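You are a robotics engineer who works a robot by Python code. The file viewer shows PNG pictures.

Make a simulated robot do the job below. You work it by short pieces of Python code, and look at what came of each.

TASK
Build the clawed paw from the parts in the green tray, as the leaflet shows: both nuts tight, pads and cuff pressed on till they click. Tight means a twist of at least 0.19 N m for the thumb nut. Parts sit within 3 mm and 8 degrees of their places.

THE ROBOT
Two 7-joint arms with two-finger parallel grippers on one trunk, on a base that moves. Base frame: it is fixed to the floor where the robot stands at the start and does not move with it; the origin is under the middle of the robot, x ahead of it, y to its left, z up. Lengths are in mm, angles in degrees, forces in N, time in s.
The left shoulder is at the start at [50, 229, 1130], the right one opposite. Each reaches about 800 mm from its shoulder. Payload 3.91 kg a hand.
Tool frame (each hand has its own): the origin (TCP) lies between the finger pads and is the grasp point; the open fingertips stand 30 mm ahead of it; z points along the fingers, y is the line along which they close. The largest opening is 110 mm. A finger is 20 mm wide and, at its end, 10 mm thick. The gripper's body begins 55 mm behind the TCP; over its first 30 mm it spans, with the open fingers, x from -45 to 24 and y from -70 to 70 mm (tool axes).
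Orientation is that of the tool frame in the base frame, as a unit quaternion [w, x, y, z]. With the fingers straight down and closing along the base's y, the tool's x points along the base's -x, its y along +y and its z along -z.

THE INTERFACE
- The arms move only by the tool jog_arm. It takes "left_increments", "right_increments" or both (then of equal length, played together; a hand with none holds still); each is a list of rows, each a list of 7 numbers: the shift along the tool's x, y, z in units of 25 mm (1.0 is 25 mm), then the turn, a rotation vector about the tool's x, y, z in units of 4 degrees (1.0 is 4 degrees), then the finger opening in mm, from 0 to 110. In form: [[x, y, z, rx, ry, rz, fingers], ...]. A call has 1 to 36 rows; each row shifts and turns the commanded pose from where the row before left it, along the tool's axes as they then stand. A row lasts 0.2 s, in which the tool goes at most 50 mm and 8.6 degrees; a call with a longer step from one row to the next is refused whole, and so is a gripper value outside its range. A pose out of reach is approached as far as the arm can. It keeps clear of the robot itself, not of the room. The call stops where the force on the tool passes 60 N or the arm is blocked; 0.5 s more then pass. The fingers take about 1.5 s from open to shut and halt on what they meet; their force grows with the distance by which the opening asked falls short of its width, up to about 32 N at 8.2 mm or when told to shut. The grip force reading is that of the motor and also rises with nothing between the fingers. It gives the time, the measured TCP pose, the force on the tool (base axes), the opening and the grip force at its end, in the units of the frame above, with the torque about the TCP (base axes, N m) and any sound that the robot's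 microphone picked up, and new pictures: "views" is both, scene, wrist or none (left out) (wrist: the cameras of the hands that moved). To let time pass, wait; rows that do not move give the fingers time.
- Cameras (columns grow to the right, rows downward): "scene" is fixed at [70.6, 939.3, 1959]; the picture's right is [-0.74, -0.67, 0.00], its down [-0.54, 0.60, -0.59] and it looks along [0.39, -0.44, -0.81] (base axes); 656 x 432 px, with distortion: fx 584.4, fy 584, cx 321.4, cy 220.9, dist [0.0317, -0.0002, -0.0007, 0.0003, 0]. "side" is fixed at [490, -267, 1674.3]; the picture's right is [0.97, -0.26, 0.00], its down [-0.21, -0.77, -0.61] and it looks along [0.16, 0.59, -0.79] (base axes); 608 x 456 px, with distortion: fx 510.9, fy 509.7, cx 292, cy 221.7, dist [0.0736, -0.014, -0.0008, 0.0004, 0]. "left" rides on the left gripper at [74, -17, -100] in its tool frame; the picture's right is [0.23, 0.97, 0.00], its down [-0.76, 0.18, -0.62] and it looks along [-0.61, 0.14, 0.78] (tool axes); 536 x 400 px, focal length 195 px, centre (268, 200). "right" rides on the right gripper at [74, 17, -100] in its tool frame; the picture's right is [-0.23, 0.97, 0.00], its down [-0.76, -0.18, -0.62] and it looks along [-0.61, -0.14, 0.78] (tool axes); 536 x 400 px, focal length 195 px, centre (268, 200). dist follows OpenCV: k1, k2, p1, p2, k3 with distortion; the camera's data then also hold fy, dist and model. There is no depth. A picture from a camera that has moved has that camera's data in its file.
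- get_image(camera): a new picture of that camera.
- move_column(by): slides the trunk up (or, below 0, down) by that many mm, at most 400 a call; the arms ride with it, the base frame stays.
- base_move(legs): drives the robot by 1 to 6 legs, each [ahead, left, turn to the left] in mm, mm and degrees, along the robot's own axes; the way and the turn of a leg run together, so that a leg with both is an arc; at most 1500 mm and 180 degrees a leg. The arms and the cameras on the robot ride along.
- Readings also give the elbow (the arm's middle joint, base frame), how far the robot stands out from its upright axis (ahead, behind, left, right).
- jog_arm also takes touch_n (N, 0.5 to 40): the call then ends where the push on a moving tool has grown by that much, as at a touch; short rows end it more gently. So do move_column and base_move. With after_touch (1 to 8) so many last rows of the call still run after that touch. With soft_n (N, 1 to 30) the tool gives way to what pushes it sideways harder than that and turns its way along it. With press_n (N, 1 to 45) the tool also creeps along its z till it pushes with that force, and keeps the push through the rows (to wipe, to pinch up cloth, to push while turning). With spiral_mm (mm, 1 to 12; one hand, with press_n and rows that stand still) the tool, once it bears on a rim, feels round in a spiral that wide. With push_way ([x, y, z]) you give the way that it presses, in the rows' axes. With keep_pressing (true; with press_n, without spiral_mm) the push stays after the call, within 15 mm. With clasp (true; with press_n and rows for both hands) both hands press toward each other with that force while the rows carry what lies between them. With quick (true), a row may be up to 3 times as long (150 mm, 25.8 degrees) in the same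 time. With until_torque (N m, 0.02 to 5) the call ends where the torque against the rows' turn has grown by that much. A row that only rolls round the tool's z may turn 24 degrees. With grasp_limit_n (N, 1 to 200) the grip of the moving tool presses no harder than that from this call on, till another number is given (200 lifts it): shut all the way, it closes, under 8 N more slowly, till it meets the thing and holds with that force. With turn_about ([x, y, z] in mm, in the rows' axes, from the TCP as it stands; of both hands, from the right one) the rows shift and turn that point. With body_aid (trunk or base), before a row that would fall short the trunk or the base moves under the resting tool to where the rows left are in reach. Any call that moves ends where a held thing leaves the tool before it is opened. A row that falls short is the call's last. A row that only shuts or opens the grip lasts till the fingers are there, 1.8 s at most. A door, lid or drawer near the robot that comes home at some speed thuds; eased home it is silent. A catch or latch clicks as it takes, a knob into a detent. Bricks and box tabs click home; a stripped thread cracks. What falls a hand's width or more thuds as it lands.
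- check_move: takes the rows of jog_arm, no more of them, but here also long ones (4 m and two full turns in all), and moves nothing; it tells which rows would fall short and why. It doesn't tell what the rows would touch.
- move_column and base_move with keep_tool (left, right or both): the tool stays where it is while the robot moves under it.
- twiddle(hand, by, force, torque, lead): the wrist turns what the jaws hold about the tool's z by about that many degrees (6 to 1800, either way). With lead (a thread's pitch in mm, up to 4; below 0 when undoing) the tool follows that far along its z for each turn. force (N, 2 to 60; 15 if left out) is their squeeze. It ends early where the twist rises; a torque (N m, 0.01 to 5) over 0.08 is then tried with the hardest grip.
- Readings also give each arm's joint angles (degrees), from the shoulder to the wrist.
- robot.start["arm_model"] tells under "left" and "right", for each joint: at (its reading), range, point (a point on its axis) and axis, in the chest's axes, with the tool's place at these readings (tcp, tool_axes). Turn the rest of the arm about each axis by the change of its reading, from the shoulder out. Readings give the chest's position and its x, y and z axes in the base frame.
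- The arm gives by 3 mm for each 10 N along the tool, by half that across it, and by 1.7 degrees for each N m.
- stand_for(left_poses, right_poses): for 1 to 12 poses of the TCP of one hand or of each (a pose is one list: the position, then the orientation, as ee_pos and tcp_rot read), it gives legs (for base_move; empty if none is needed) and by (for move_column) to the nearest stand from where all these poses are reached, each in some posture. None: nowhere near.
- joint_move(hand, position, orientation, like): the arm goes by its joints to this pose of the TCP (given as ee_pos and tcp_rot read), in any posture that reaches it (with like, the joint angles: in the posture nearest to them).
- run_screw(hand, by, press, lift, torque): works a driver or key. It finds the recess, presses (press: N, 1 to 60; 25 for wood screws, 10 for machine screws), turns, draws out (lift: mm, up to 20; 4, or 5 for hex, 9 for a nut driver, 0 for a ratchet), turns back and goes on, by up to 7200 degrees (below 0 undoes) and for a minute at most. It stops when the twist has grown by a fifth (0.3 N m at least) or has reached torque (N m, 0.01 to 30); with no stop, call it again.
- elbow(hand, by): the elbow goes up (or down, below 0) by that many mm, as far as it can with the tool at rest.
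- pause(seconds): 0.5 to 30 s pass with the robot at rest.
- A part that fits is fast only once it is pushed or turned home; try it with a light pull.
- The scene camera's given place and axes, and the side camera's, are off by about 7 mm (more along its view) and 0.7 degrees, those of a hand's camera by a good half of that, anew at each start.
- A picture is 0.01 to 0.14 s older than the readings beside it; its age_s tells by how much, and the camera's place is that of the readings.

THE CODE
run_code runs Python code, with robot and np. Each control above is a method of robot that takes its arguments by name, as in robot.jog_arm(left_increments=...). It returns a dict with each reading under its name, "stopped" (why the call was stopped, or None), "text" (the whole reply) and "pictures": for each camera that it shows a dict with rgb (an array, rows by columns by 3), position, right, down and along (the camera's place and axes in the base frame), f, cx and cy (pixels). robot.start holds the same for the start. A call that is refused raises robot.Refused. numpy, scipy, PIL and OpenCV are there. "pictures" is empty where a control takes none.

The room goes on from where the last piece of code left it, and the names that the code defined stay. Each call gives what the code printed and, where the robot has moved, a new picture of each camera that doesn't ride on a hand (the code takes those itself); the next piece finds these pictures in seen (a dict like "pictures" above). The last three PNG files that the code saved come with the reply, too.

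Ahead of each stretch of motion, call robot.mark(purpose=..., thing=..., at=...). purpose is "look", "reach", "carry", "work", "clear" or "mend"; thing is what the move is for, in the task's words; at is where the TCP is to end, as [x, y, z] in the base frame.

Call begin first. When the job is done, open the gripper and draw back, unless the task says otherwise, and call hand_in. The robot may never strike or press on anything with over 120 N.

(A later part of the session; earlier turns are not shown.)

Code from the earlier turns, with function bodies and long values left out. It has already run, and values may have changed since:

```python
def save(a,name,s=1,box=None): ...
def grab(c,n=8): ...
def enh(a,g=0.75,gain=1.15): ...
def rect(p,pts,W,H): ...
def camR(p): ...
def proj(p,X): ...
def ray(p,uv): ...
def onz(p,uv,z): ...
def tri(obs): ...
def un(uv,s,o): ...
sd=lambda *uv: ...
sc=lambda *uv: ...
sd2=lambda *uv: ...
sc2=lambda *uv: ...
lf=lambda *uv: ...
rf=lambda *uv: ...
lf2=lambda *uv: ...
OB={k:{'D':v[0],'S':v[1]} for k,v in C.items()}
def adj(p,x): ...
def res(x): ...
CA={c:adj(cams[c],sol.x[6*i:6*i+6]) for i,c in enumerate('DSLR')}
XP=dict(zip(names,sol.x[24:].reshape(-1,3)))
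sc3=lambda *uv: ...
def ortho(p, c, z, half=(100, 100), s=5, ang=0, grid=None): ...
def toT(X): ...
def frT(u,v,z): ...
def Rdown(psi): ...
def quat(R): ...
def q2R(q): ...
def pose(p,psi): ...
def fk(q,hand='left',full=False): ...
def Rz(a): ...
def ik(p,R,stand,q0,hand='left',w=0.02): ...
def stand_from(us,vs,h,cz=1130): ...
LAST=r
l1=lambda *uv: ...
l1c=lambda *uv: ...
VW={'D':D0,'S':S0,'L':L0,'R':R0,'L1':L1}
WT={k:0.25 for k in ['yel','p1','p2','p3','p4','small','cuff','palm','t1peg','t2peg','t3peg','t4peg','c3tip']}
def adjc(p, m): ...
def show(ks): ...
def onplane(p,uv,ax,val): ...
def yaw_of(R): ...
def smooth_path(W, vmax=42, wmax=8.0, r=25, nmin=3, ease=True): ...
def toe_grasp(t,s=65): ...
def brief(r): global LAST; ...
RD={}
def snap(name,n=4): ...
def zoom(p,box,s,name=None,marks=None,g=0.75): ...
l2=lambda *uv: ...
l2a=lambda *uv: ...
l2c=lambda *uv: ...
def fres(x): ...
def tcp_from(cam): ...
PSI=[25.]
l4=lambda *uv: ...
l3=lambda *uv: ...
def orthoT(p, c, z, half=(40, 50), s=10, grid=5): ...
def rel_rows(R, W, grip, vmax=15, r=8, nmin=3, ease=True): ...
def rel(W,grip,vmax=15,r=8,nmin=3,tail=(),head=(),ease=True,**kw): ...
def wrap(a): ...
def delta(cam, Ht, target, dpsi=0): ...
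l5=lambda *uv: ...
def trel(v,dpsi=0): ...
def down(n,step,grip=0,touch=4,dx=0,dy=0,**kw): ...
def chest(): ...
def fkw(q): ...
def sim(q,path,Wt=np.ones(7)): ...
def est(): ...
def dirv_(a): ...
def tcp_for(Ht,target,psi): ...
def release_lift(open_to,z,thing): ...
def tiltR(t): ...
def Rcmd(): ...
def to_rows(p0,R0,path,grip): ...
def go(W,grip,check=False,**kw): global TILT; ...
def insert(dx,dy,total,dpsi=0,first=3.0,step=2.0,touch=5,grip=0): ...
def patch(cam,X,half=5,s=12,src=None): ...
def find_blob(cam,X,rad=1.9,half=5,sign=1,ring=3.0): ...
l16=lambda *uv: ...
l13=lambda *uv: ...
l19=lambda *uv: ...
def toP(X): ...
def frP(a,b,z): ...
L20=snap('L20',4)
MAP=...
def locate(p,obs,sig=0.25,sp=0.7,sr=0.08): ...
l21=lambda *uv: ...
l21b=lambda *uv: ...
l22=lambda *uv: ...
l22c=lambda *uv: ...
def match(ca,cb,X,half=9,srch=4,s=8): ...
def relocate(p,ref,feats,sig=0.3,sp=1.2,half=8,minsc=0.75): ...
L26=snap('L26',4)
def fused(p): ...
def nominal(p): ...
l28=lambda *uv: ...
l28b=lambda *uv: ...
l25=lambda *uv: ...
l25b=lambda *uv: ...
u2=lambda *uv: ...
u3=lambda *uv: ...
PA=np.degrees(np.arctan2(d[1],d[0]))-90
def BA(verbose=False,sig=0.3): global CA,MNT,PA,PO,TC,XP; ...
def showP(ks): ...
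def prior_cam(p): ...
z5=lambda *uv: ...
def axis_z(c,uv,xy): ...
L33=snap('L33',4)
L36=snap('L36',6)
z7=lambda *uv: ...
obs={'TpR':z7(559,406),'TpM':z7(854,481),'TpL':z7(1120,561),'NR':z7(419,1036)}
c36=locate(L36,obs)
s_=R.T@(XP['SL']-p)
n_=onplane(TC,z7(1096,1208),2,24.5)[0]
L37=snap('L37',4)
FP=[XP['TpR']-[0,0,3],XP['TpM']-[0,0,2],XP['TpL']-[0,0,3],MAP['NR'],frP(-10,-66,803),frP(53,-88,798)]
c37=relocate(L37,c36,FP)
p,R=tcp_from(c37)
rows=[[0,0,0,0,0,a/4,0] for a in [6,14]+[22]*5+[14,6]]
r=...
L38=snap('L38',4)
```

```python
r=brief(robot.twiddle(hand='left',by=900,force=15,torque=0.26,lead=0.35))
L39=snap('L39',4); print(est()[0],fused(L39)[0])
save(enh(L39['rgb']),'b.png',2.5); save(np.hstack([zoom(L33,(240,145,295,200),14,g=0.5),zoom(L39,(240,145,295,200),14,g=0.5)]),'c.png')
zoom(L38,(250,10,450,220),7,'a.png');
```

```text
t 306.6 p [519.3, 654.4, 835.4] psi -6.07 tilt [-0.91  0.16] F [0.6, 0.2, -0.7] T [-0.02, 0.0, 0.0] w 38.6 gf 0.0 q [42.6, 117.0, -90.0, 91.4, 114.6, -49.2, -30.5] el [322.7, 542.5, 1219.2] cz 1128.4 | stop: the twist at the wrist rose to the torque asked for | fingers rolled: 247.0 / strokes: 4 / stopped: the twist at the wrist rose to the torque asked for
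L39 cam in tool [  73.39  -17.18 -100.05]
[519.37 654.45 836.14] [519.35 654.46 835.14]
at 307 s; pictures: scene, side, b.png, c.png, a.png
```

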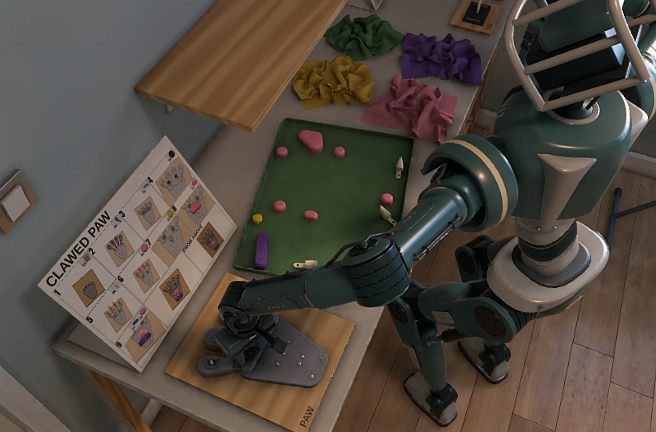

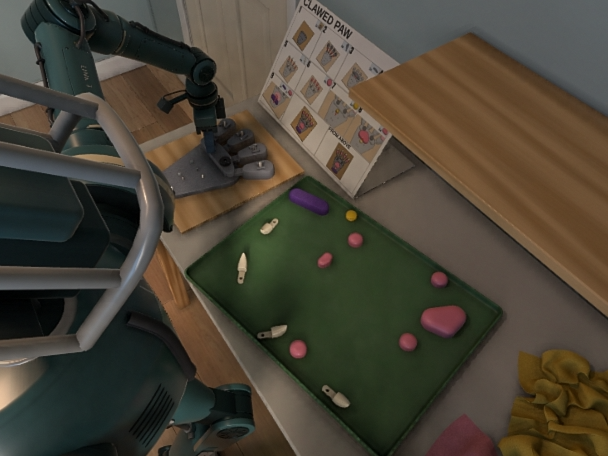

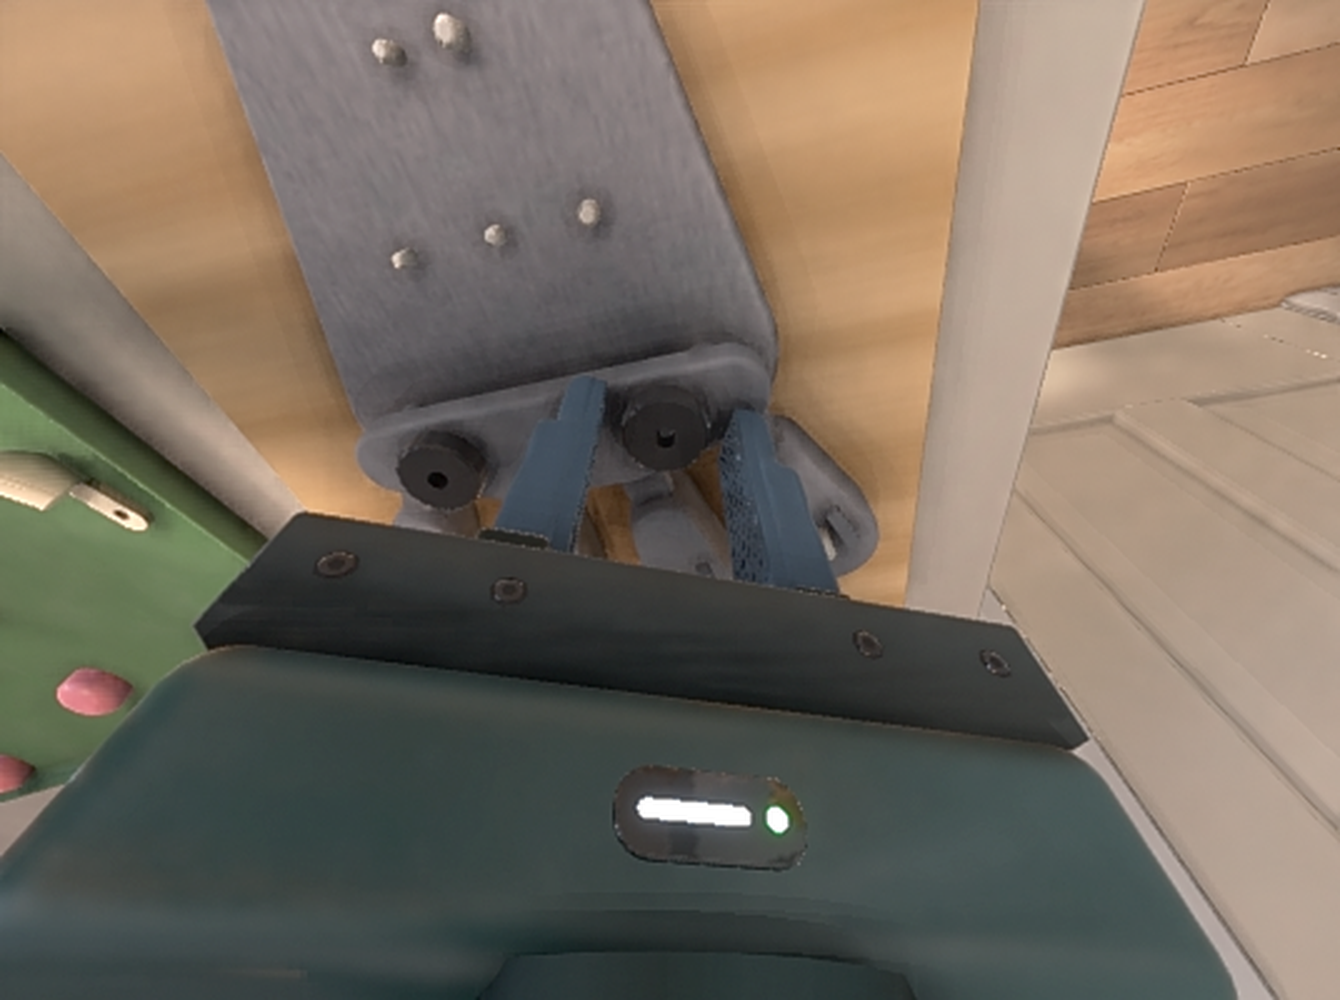

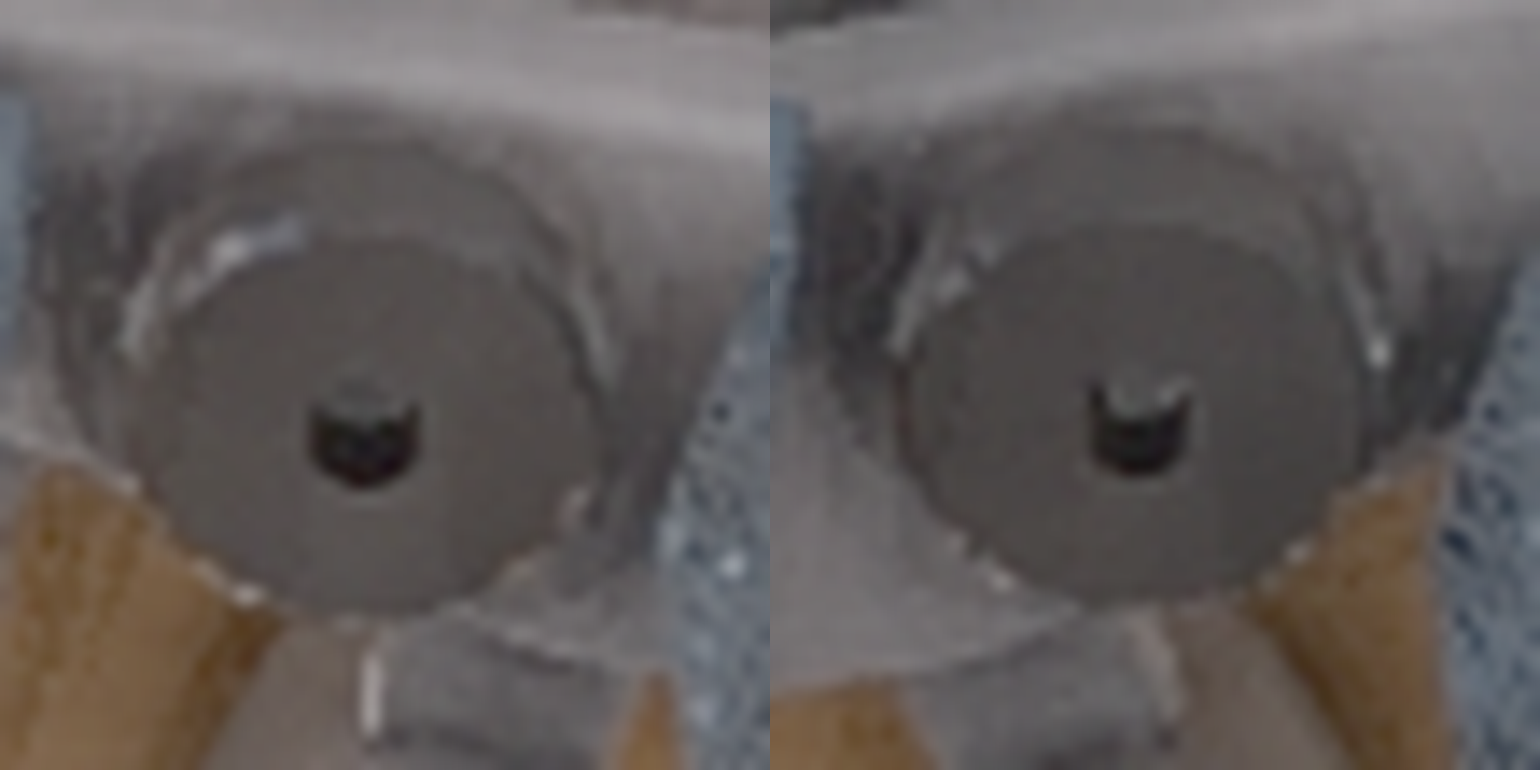

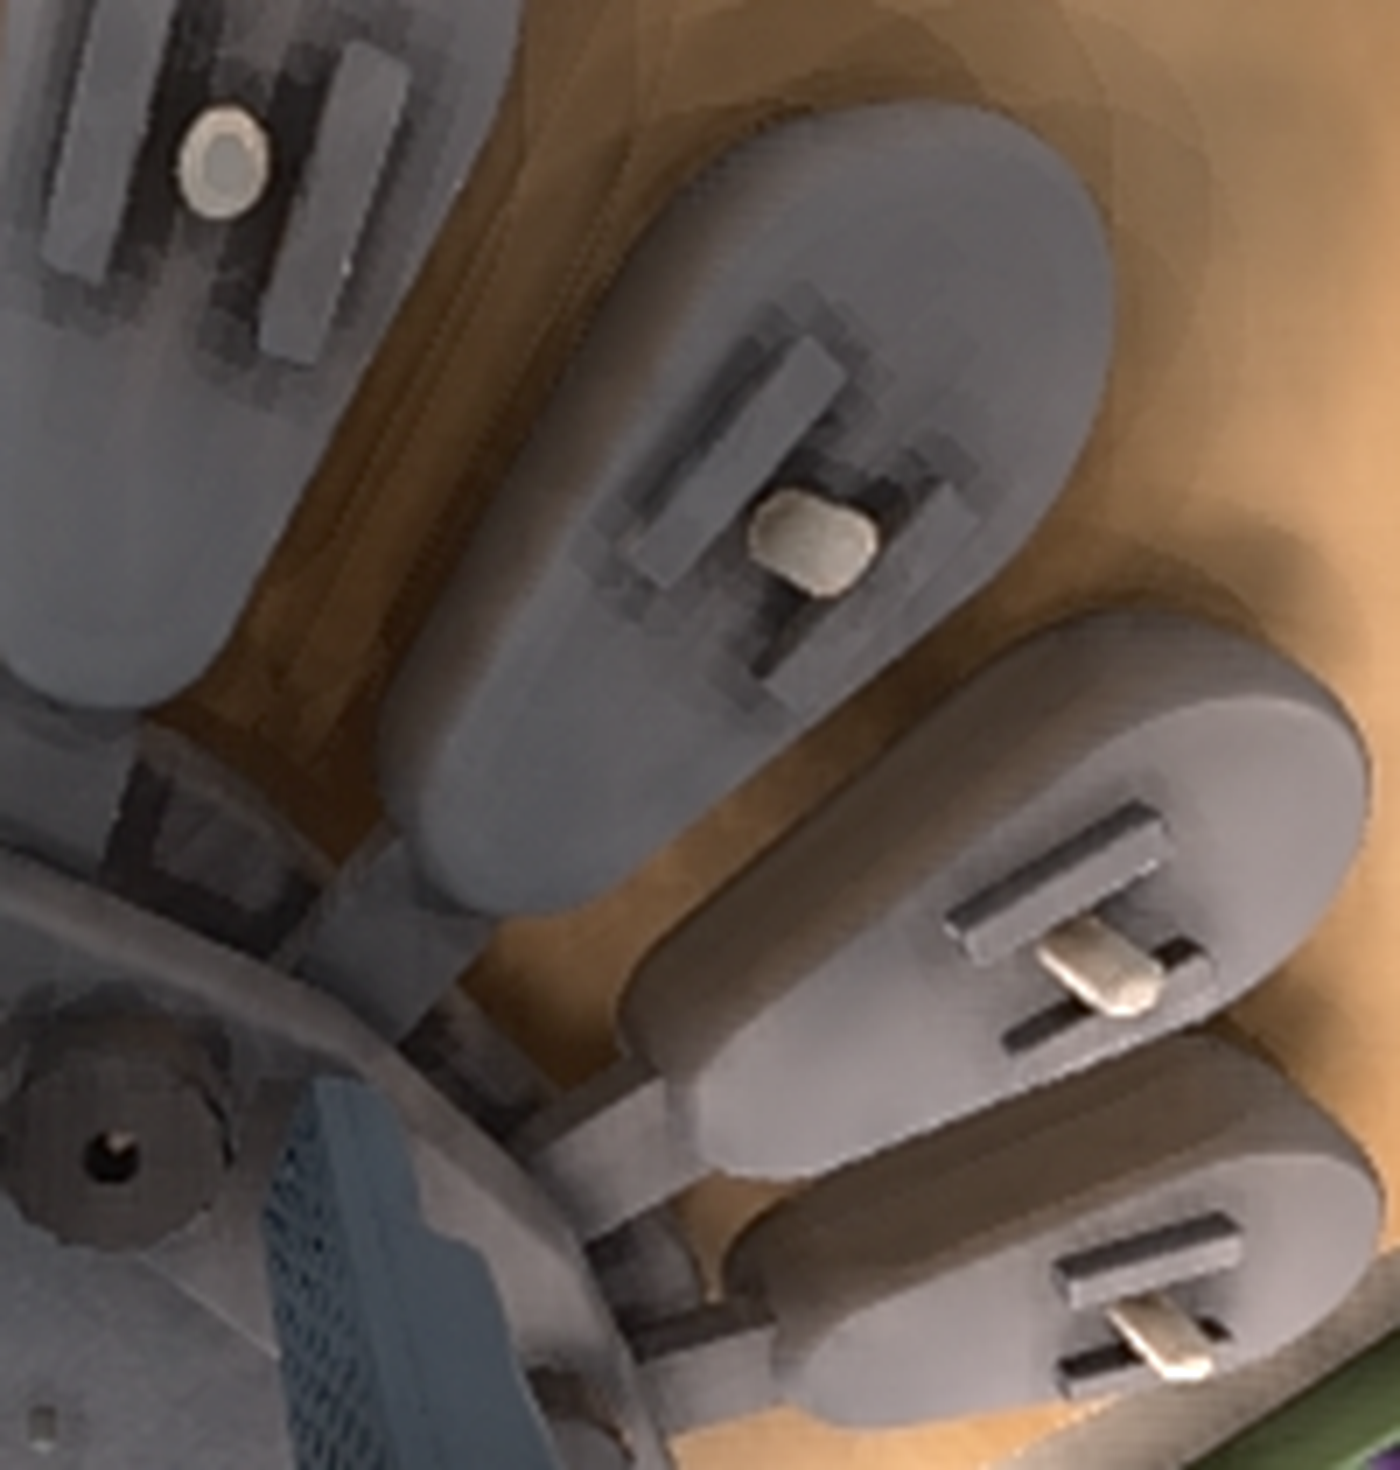

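```python
TILT=np.array([-0.8,0.05]); PSI[0]=-6.1
z7=lambda *uv: un(uv,7,(250,10)); VW['L38']=L38
for k,uv in {'G1':z7(222,163),'G2':z7(836,557),'G3':z7(1133,997),'G4':z7(1190,1366)}.items(): OB[k]['L38']=uv
zoom(L26,(300,30,410,135),13,'a.png'); zoom(L26,(140,115,235,175),15,'b.png'); zoom(L20,(350,125,430,205),15,'c.png');
```

```text
at 307 s; pictures: a.png, b.png, c.png
```

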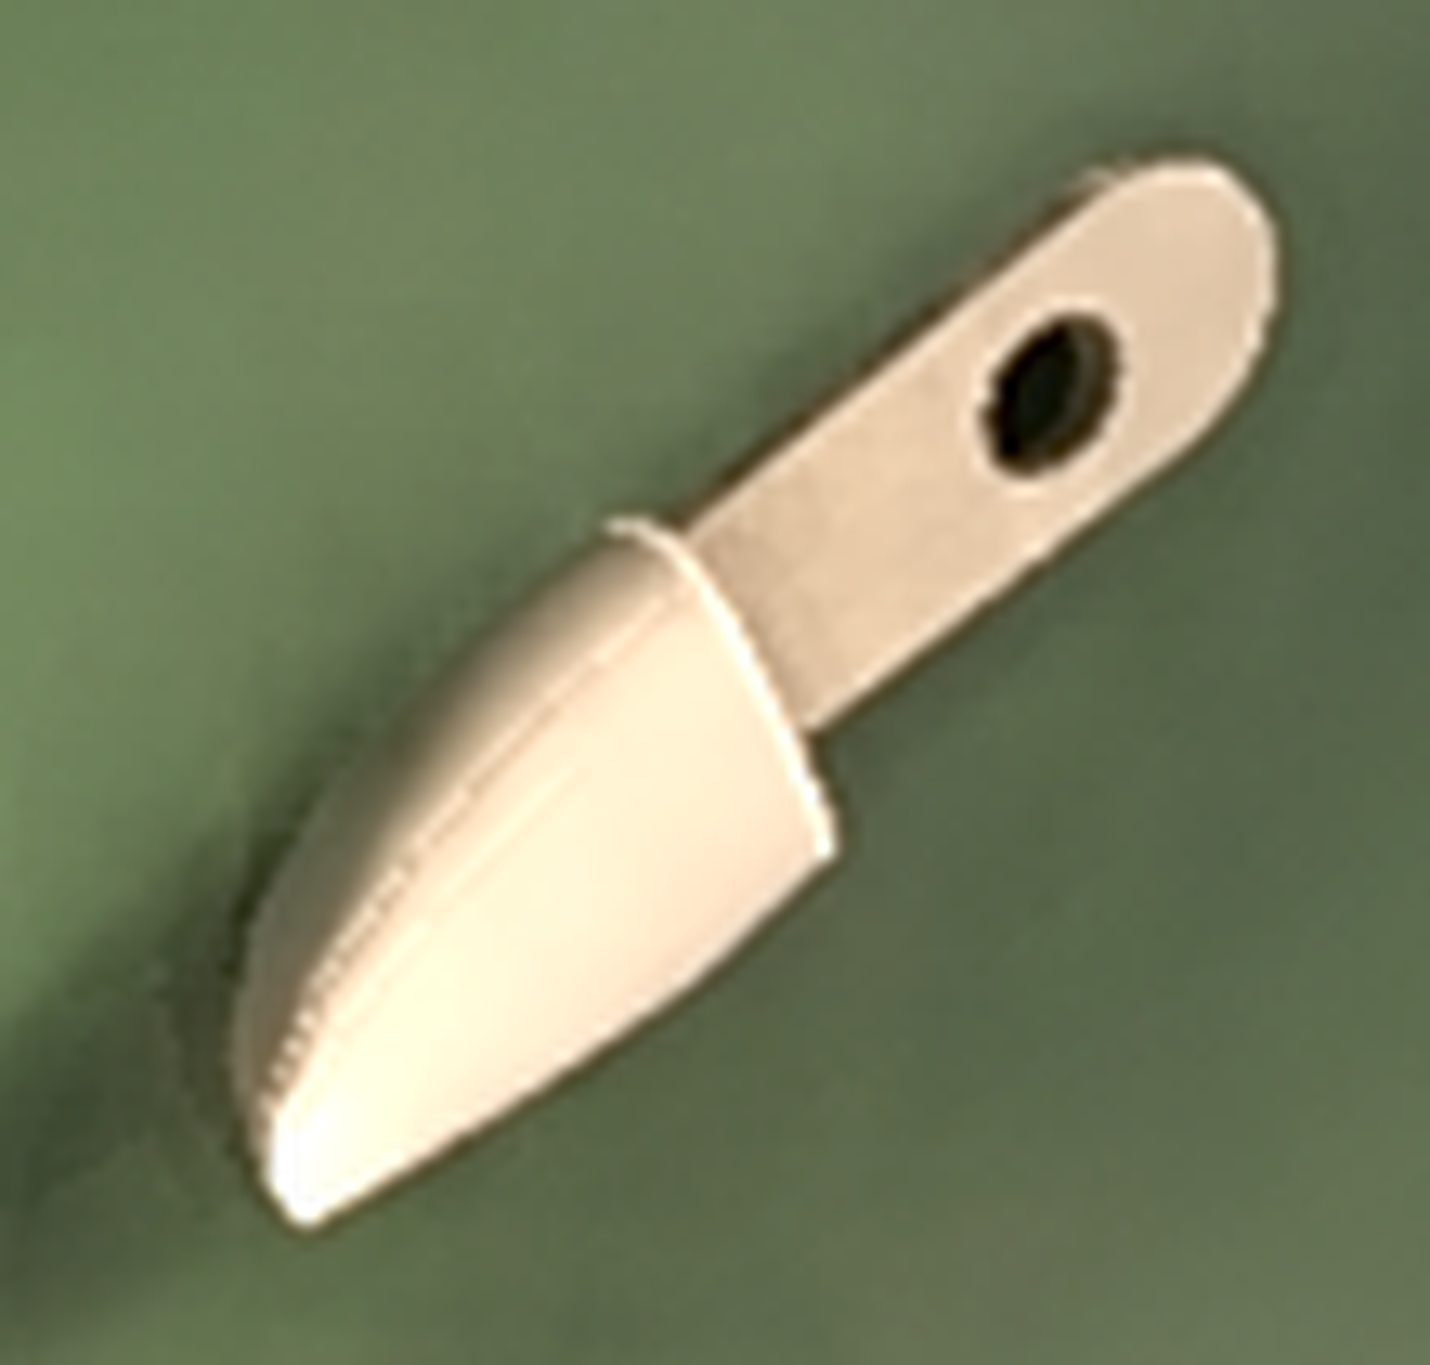

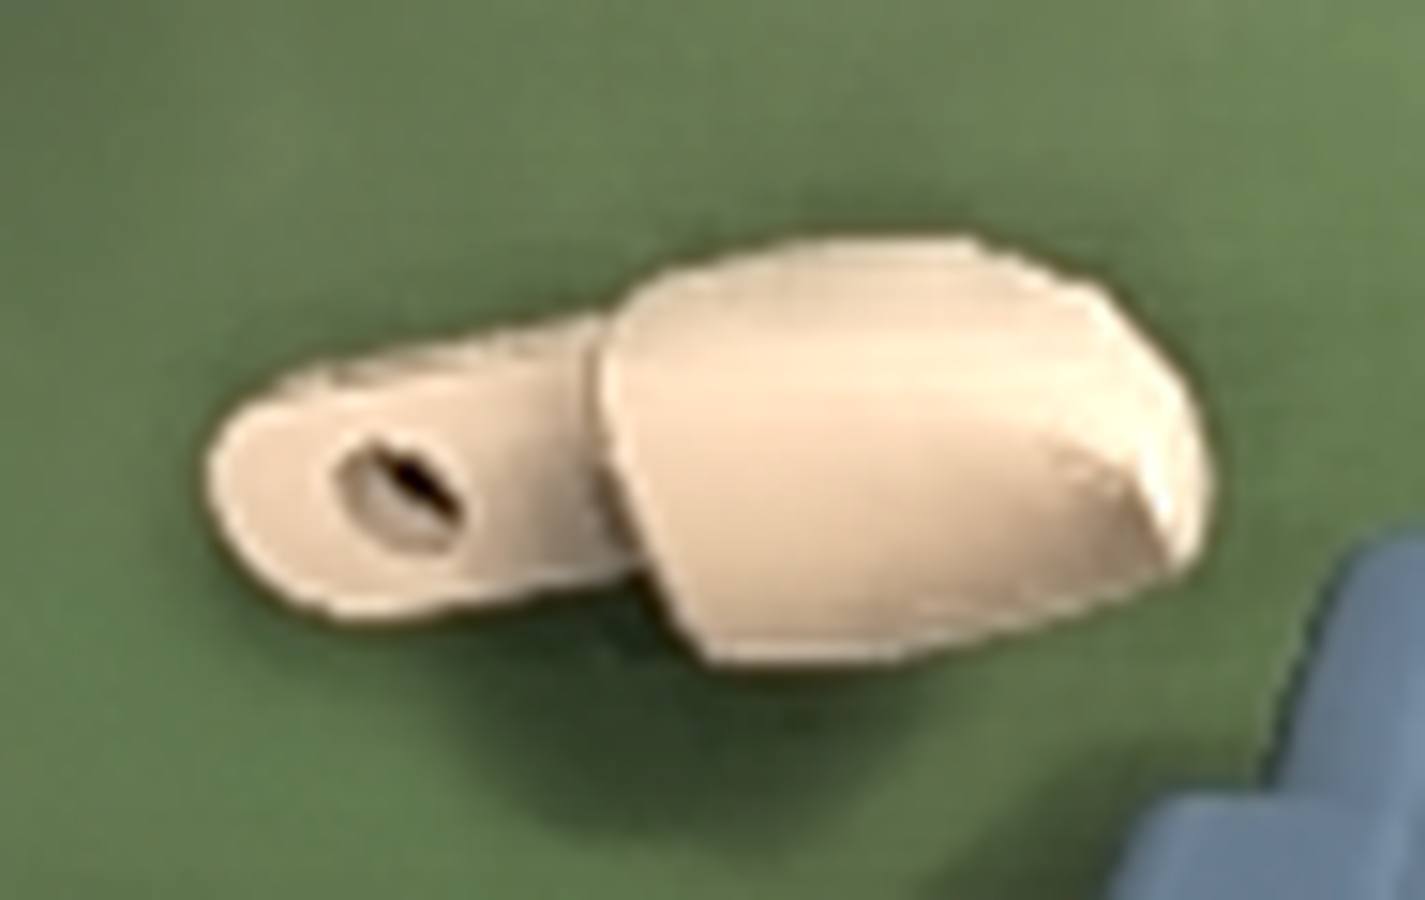

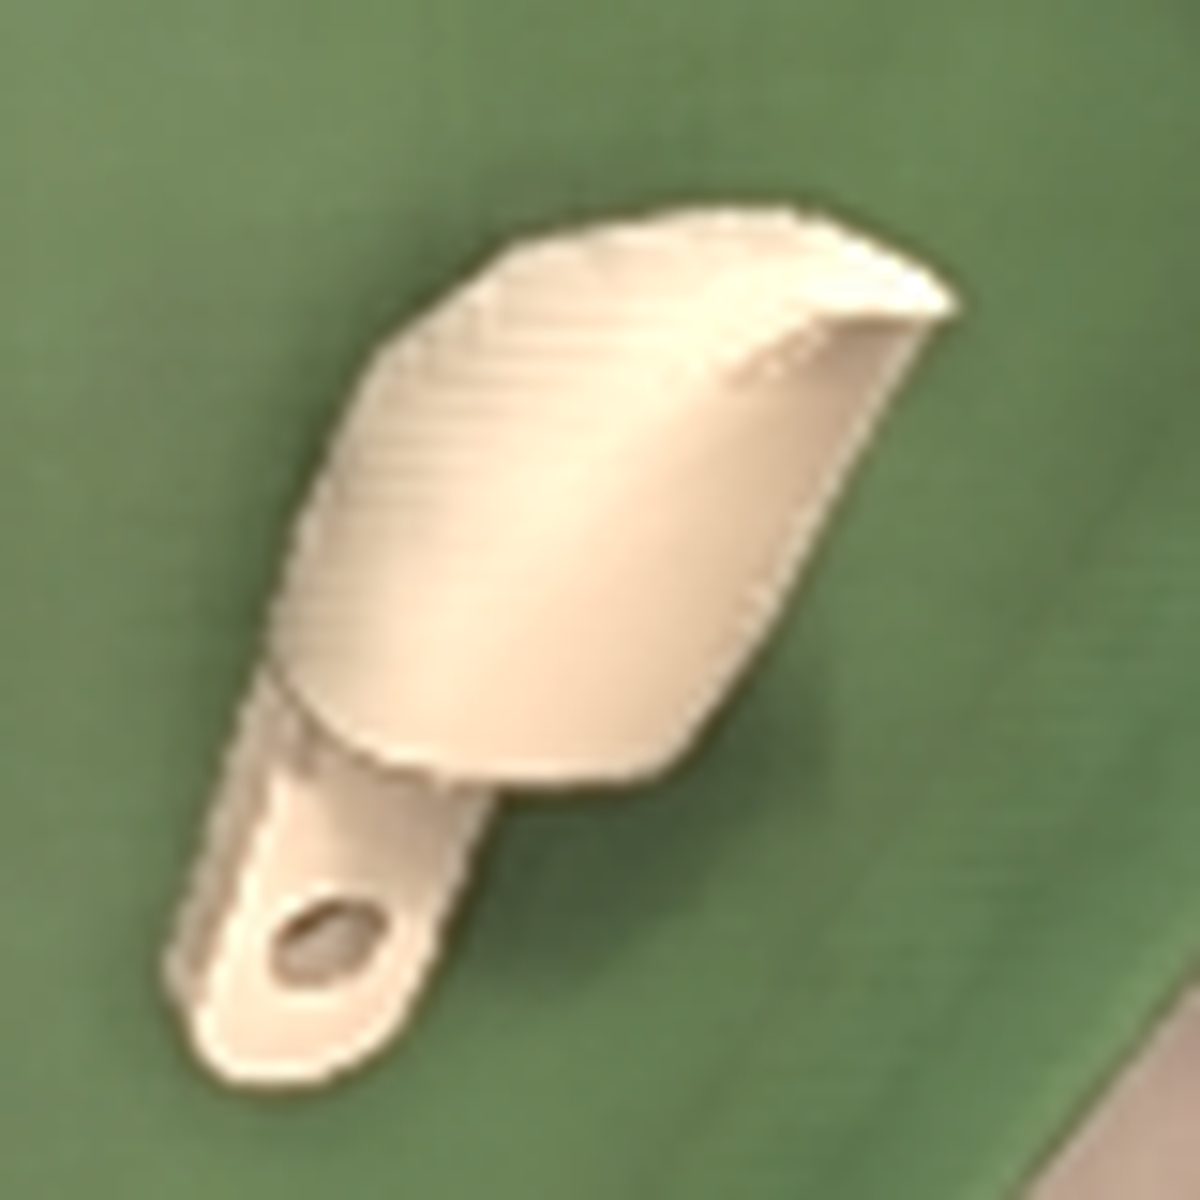

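```python
OB['c2tip']={'L26':un((305,1222),13,(300,30)),'L3':l3(1294,405),'L2':l2(1358,462)}
OB['c1tip']={'L26':un((1180,570),15,(140,115)),'L20':un((955,305),15,(350,125)),'L2':l2(1280,703)}
OB['c4tip']={'L1':u3(347,230),'L17':u2(719,440),'D':sd(765,1072),'S':sc(1058,281)}
for k in ['c1tip','c2tip','c4tip']: WT[k]=0.4
OB['c2h']['L26']=un((1050,395),13,(300,30)); OB['c1h']['L26']=un((400,497),15,(140,115)); OB['c1h']['L20']=un((328,942),15,(350,125))
OB['c4tip'].pop('L17')
BA(); showP(['G1','G2','G3','G4'])
CL={}
for c_ in ['c1','c2','c3','c4']:
    d=XP[c_+'tip']-XP[c_+'h']; CL[c_]=np.degrees(np.arctan2(d[1],d[0])); print(c_,XP[c_+'h'],np.linalg.norm(d[:2]),XP[c_+'tip'][2],CL[c_])
ims=[ortho(CA[v],XP[c_+'h']+20*dirv_(CL[c_]),766,(28,45),7,CL[c_],5) for c_,v in [('c2','L26'),('c1','L26'),('c3','L'),('c4','L1')]]
save(np.hstack(ims),'a.png')
ims=[ortho(CA['L38'],XP['G1'],798,(25,35),12,PA+24,5),ortho(CA['L32'],XP['G3'],798,(25,35),12,PA-8,5)]
save(np.hstack(ims),'b.png')
```

```text
cost 112.1 cam in tool [  74.44  -15.75 -104.25] [-0.12  0.09 -0.02] plate 19.05198448515496 [531.43 620.28 809.97]
G1 [ 65.08  84.78 809.68] {'L13': 0.2, 'L16': 0.4, 'L38': 0.3}
G2 [ 82.38  28.66 809.8 ] {'L13': 0.3, 'L16': 0.4, 'L19': 0.2, 'L21': 0.3, 'L22': 0.2, 'L28': 0.2, 'L25': 0.2, 'L38': 0.5}
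G3 [ 82.2  -29.09 810.07] {'L16': 0.9, 'L19': 0.9, 'L21': 0.9, 'L22': 0.5, 'L28': 0.4, 'L25': 1.1, 'L31': 0.9, 'L32': 0.2, 'L38': 0.3}
G4 [ 65.78 -84.54 810.3 ] {'L28': 0.6, 'L31': 0.6, 'L32': 0.1, 'L38': 0.4}
c1 [618.78 414.45 766.21] 46.73353338485113 788.2844649528645 -142.35875371227849
c2 [517.39 290.01 766.22] 47.044834380242655 790.0518984097323 69.67763797543266
c3 [532.72 155.12 765.32] 47.94013781078551 789.4134237252987 -3.335697745701804
c4 [620.85  23.81 765.51] 47.37250998754999 790.2554158973097 -56.386726303379085
at 307 s; pictures: a.png, b.png
```

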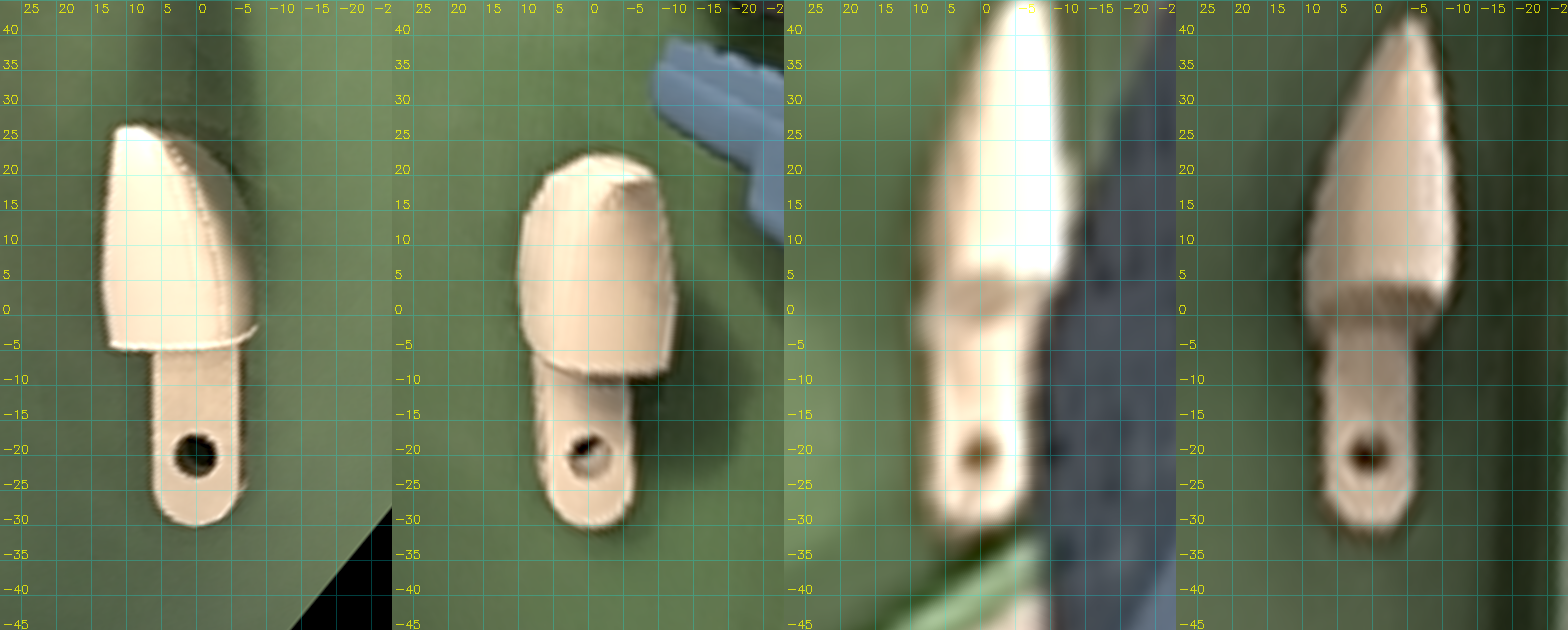

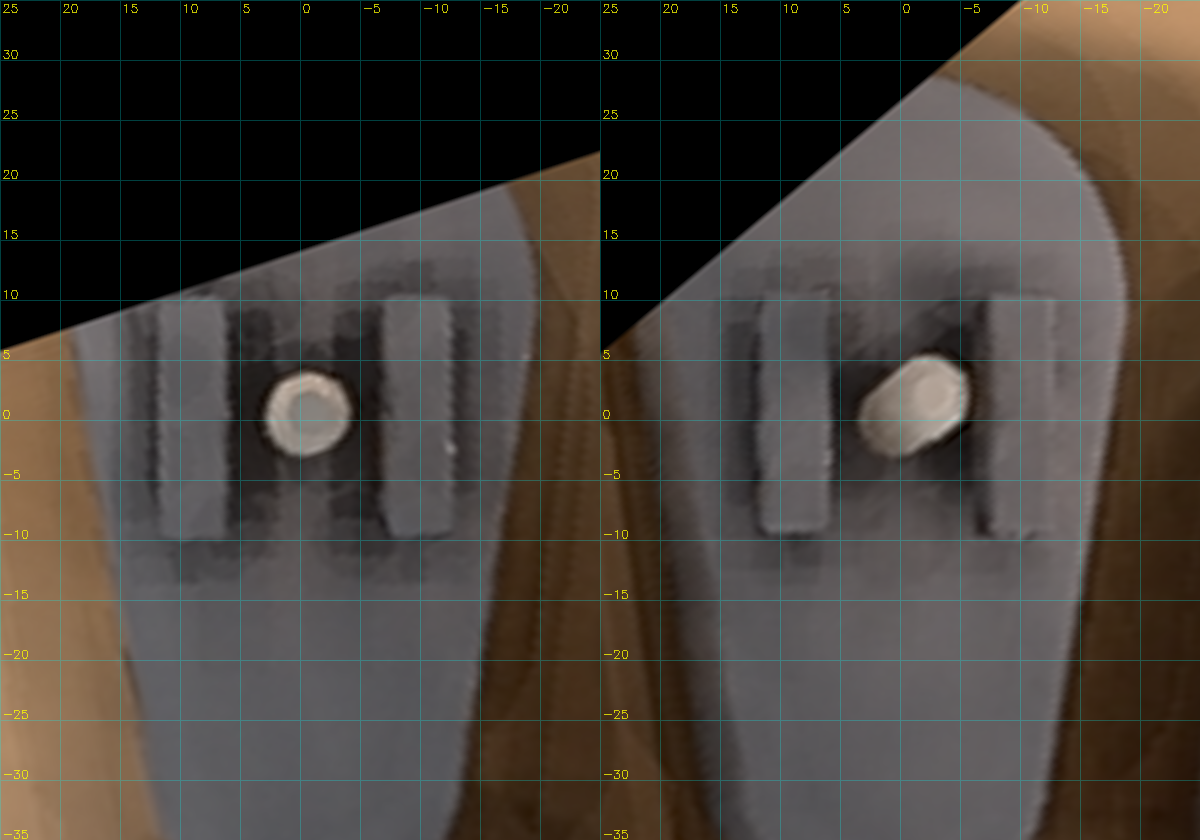

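```python
def claw_grasp(c_,s=25): return XP[c_+'h']+s*dirv_(CL[c_]),CL[c_]
g,psi=claw_grasp('c2'); p0=est()[0]
W=[[p0[0],p0[1],862,PSI[0]],[g[0],g[1],858,psi],[g[0],g[1],826,psi]]
rows=go(W,38,check=True,r=20)
pth=smooth_path([[*p0,PSI[0]]]+W+[[g[0],g[1],794,psi]],vmax=10,r=18); qs=sim(LAST['left_joint angles'],pth); print(np.round(qs[-1]),toT(fkw(qs[-1])[2][3]),fkw(qs[-1])[0])
g4,psi4=claw_grasp('c4')
save(np.hstack([ortho(CA[v],g4,775,(45,45),6,psi4,10) for v in ['L1','D','S']]),'a.png')
```

```text
13 left hand would fall short: row 11 (row 11: joint 4 at its end (1 is at the shoulder); short by 36.0 mm and 8.0 degrees; the last pose is in reach with the trunk moved by 50.0 mm; with body_aid the robot looks for a place from which the rows are in reach)
[ 19.  93. -62. 142.  56. -62. 138.] [ -95.44  295.5  1133.39] [526.08 313.45 794.  ]
at 307 s; pictures: scene, side, a.png
```

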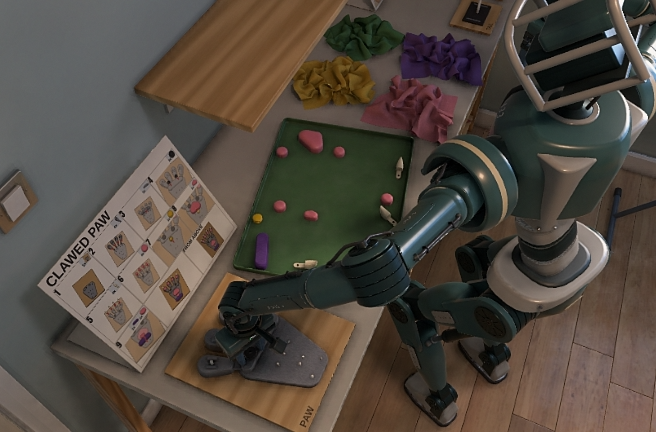

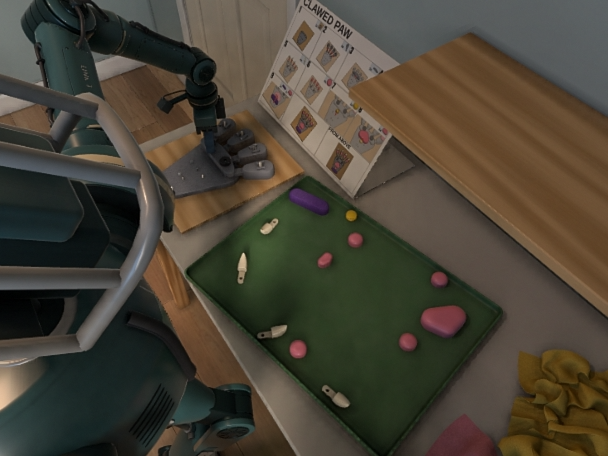

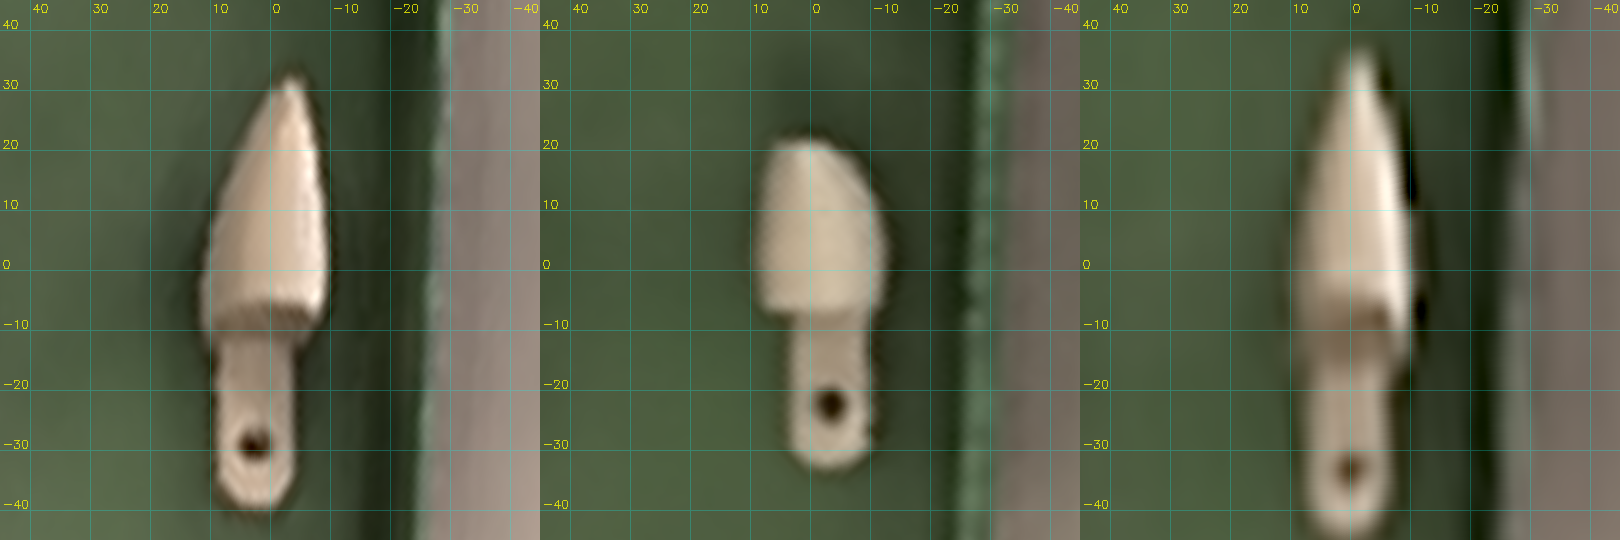

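```python
print(list(RD.keys()))
print({k:np.round(v,1) for k,v in XP.items()})
print({k:np.round(v,1) for k,v in MAP.items() if not k.startswith('_')})
sd=robot.get_image('side'); sc=robot.get_image('scene')
print(type(sd), sd.keys())
```

```text
['L2', 'L3', 'L4', 'L5', 'L6', 'L7', 'L8', 'L9', 'L10', 'L11', 'L12', 'L13', 'L14', 'L15', 'L16', 'L17', 'L18', 'L19', 'L20', 'L21', 'L22', 'L23', 'L24', 'L25', 'L26', 'L27', 'L28', 'L29', 'L30', 'L31', 'L32', 'L33', 'L34', 'L35', 'L36', 'L37', 'L38', 'L39']
{'nutA': array([543.5, 387.4, 773.3]), 'nutB': array([685.7, 110.9, 773.3]), 'barh1': array([625.4, 322.8, 774.5]), 'barh2': array([692.3, 354.4, 774.6]), 't1h1': array([555.8, 214.3, 781.7]), 't1h2': array([567.6, 219.9, 781.5]), 't2h1': array([716.6, 205.7, 781.8]), 't2h2': array([705.8, 198.4, 781.5]), 't3h1': array([777.3, 256.7, 781.8]), 't3h2': array([786.6, 247.4, 781.6]), 't4h1': array([764. ,  -4.5, 781.8]), 't4h2': array([754.4,   3.8, 781.5]), 'c1h': array([618.8, 414.5, 766.2]), 'c2h': array([517.4, 290. , 766.2]), 'c3h': array([532.7, 155.1, 765.3]), 'c4h': array([620.9,  23.8, 765.5]), 'c3tip': array([580.6, 152.3, 789.4]), 'yel': array([789.1, 384.5, 771.4]), 'p1': array([775.8, 318.5, 772.5]), 'p2': array([906.4, 181.2, 773.9]), 'p3': array([793.1,  71.1, 773.1]), 'p4': array([590.9, 110.5, 773.9]), 'small': array([696.7, 285.3, 773.9]), 'cuff': array([707.9, 446.1, 780.2]), 'palm': array([875.5,  95.2, 780.5]), 'cuffL': array([397. , 597.6, 787.2]), 'cuffR': array([411.6, 555.1, 787.2]), 'smL': array([434.2, 595.4, 787.8]), 'smR': array([439.5, 579.9, 787.8]), 'pL': array([466.9, 627.8, 787.2]), 'pR': array([485.2, 574.5, 787.1]), 'pM': array([476.5, 601.6, 786. ]), '4a': array([542.7, 568.5, 786.1]), '4b': array([555.7, 566.9, 786.7]), '3a': array([541.2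, 604.1, 785.8]), '3b': array([554.9, 607.1, 788.1]), '2a': array([529.8, 638.8, 786.9]), '2b': array([541.1, 644.6, 787.5]), '1a': array([507.6, 668.5, 787.1]), '1b': array([516.8, 678. , 787.8]), 't1peg': array([626.5, 247.9, 802.2]), 't2peg': array([650.7, 161.8, 801.6]), 't3peg': array([833.1, 200.8, 801. ]), 't4peg': array([702.4,  46.5, 800.7]), 'stR': array([545. , 582.7, 811. ]), 'stRb': array([545.2, 585.8, 781.9]), 'stL': array([519.8, 655.5, 808. ]), 'P1a': array([508.6, 668.2, 789.1]), 'P1b': array([518.1, 677.1, 789.2]), 'P2b': array([541.9, 645.1, 789.2]), 'P2a': array([530.3, 639.1, 789.2]), 'P3a': array([542.2, 604.8, 789.2]), 'P3b': array([555. , 607.3, 789.2]), 'P4a': array([543.1, 568.4, 789.1]), 'P4b': array([556. , 567.4, 789.2]), 'SL': array([519.3, 655.3, 810. ]), 'SR': array([543.6, 585.3, 809.9]), 'G1': array([565.3, 721.7, 809.7]), 'G2': array([599.9, 674.3, 809.8]), 'G3': array([618.6, 619.6, 810.1]), 'TpR': array([485.3, 574.7, 790.1]), 'TpM': array([476.1, 601.2, 788. ]), 'TsR': array([440.1, 580.2, 790. ]), 'TsL': array([434.8, 595.5, 790. ]), 'TcR': array([411.6, 555.6, 789.9]), 'TcL': array([397.2, 597.2, 789.9]), 'TpL': array([467. , 627.7, 790.1]), 'G4': array([621.2, 561.8, 810.3]), 'c2tip': array([533.7, 334.1, 790.1]), 'c1tip': array([581.8, 385.9, 788.3]), 'c4tip': array([647.1, -15.6, 790.3])}
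{'P1a': array([508.6, 668.2, 789.1]), 'P1b': array([518.1, 677.1, 789.2]), 'P2a': array([530.3, 639.1, 789.2]), 'P2b': array([541.9, 645.1, 789.2]), 'P3a': array([542.2, 604.8, 789.2]), 'P3b': array([555. , 607.3, 789.2]), 'P4a': array([543.1, 568.4, 789.1]), 'P4b': array([556. , 567.4, 789.2]), 'SL': array([519.3, 655.3, 810. ]), 'SR': array([543.6, 585.3, 809.9]), 'TpR': array([485.3, 574.7, 790.1]), 'TpM': array([476.1, 601.2, 788. ]), 'TsR': array([440.1, 580.2, 790. ]), 'TsL': array([434.8, 595.5, 790. ]), 'TcR': array([411.6, 555.6, 789.9]), 'TcL': array([397.2, 597.2, 789.9]), 'G2': array([599.9, 674.3, 809.8]), 'G3': array([618.6, 619.6, 810.1]), 'nutA': array([543.5, 387.4, 773.3]), 'nutB': array([685.7, 110.9, 773.3]), 'barh1': array([625.4, 322.8, 774.5]), 'barh2': array([692.3, 354.4, 774.6]), 't1h1': array([555.8, 214.3, 781.7]), 't1h2': array([567.6, 219.9, 781.5]), 't2h1': array([716.6, 205.7, 781.8]), 't2h2': array([705.8, 198.4, 781.5]), 't3h1': array([777.3, 256.7, 781.8]), 't3h2': array([786.6, 247.4, 781.6]), 't4h1': array([764. ,  -4.5, 781.8]), 't4h2': array([754.4,   3.8, 781.5]), 'c1h': array([618.8, 414.5, 766.2]), 'c2h': array([517.4, 290. , 766.2]), 'c3h': array([532.7, 155.1, 765.3]), 'c4h': array([620.9,  23.8, 765.5]), 'c3tip': array([580.6, 152.3, 789.4]), 'yel': array([789.1, 384.5, 771.4]), 'p1': array([775.8, 318.5, 772.5]), 'p2': array([906.4, 181.2, 773.9]), 'p3': array([793.1,  71.1, 773.1]), 'p4': array([590.9, 110.5, 773.9]), 'small': array([696.7, 285.3, 773.9]), 'cuff': array([707.9, 446.1, 780.2]), 'palm': array([875.5,  95.2, 780.5]), 'cuffL': array([397. , 597.6, 787.2]), 'cuffR': array([411.6, 555.1, 787.2]), 'smL': array([434.2, 595.4, 787.8]), 'smR': array([439.5, 579.9, 787.8]), 'pL': array([466.9, 627.8, 787.2]), 'pR': array([485.2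, 574.5, 787.1]), 'pM': array([476.5, 601.6, 786. ]), '4a': array([542.7, 568.5, 786.1]), '4b': array([555.7, 566.9, 786.7]), '3a': array([541.2, 604.1, 785.8]), '3b': array([554.9, 607.1, 788.1]), '2a': array([529.8, 638.8, 786.9]), '2b': array([541.1, 644.6, 787.5]), '1a': array([507.6, 668.5, 787.1]), '1b': array([516.8, 678. , 787.8]), 't1peg': array([626.5, 247.9, 802.2]), 't2peg': array([650.7, 161.8, 801.6]), 't3peg': array([833.1, 200.8, 801. ]), 't4peg': array([702.4,  46.5, 800.7]), 'G1': array([565.3, 721.7, 809.7]), 'TpL': array([467. , 627.7, 790.1]), 'G4': array([621.2, 561.8, 810.3]), 'NR': array([543.6, 585.2, 815.1]), 'NL': array([519.4, 655.2, 815.1]), 'c2tip': array([533.7, 334.1, 790.1]), 'c1tip': array([581.8, 385.9, 788.3]), 'c4tip': array([647.1, -15.6, 790.3])}
Traceback (most recent call last):
  File "code77", line 5, in <module>
    sd=robot.get_image('side'); sc=robot.get_image('scene')
TypeError: Robot.__getattr__.<locals>.call() takes 0 positional arguments but 1 was given
at 307 s; pictures: none, as the robot has not moved
```

```python
SD=grab('side',3); SC=grab('scene',3)
save(enh(SD['rgb']),'a.png',2); save(enh(SC['rgb']),'b.png',2)
save(enh(RD['L4']['rgb']),'c.png',2.5)
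```

```text
at 307 s; pictures: a.png, b.png, c.png
```

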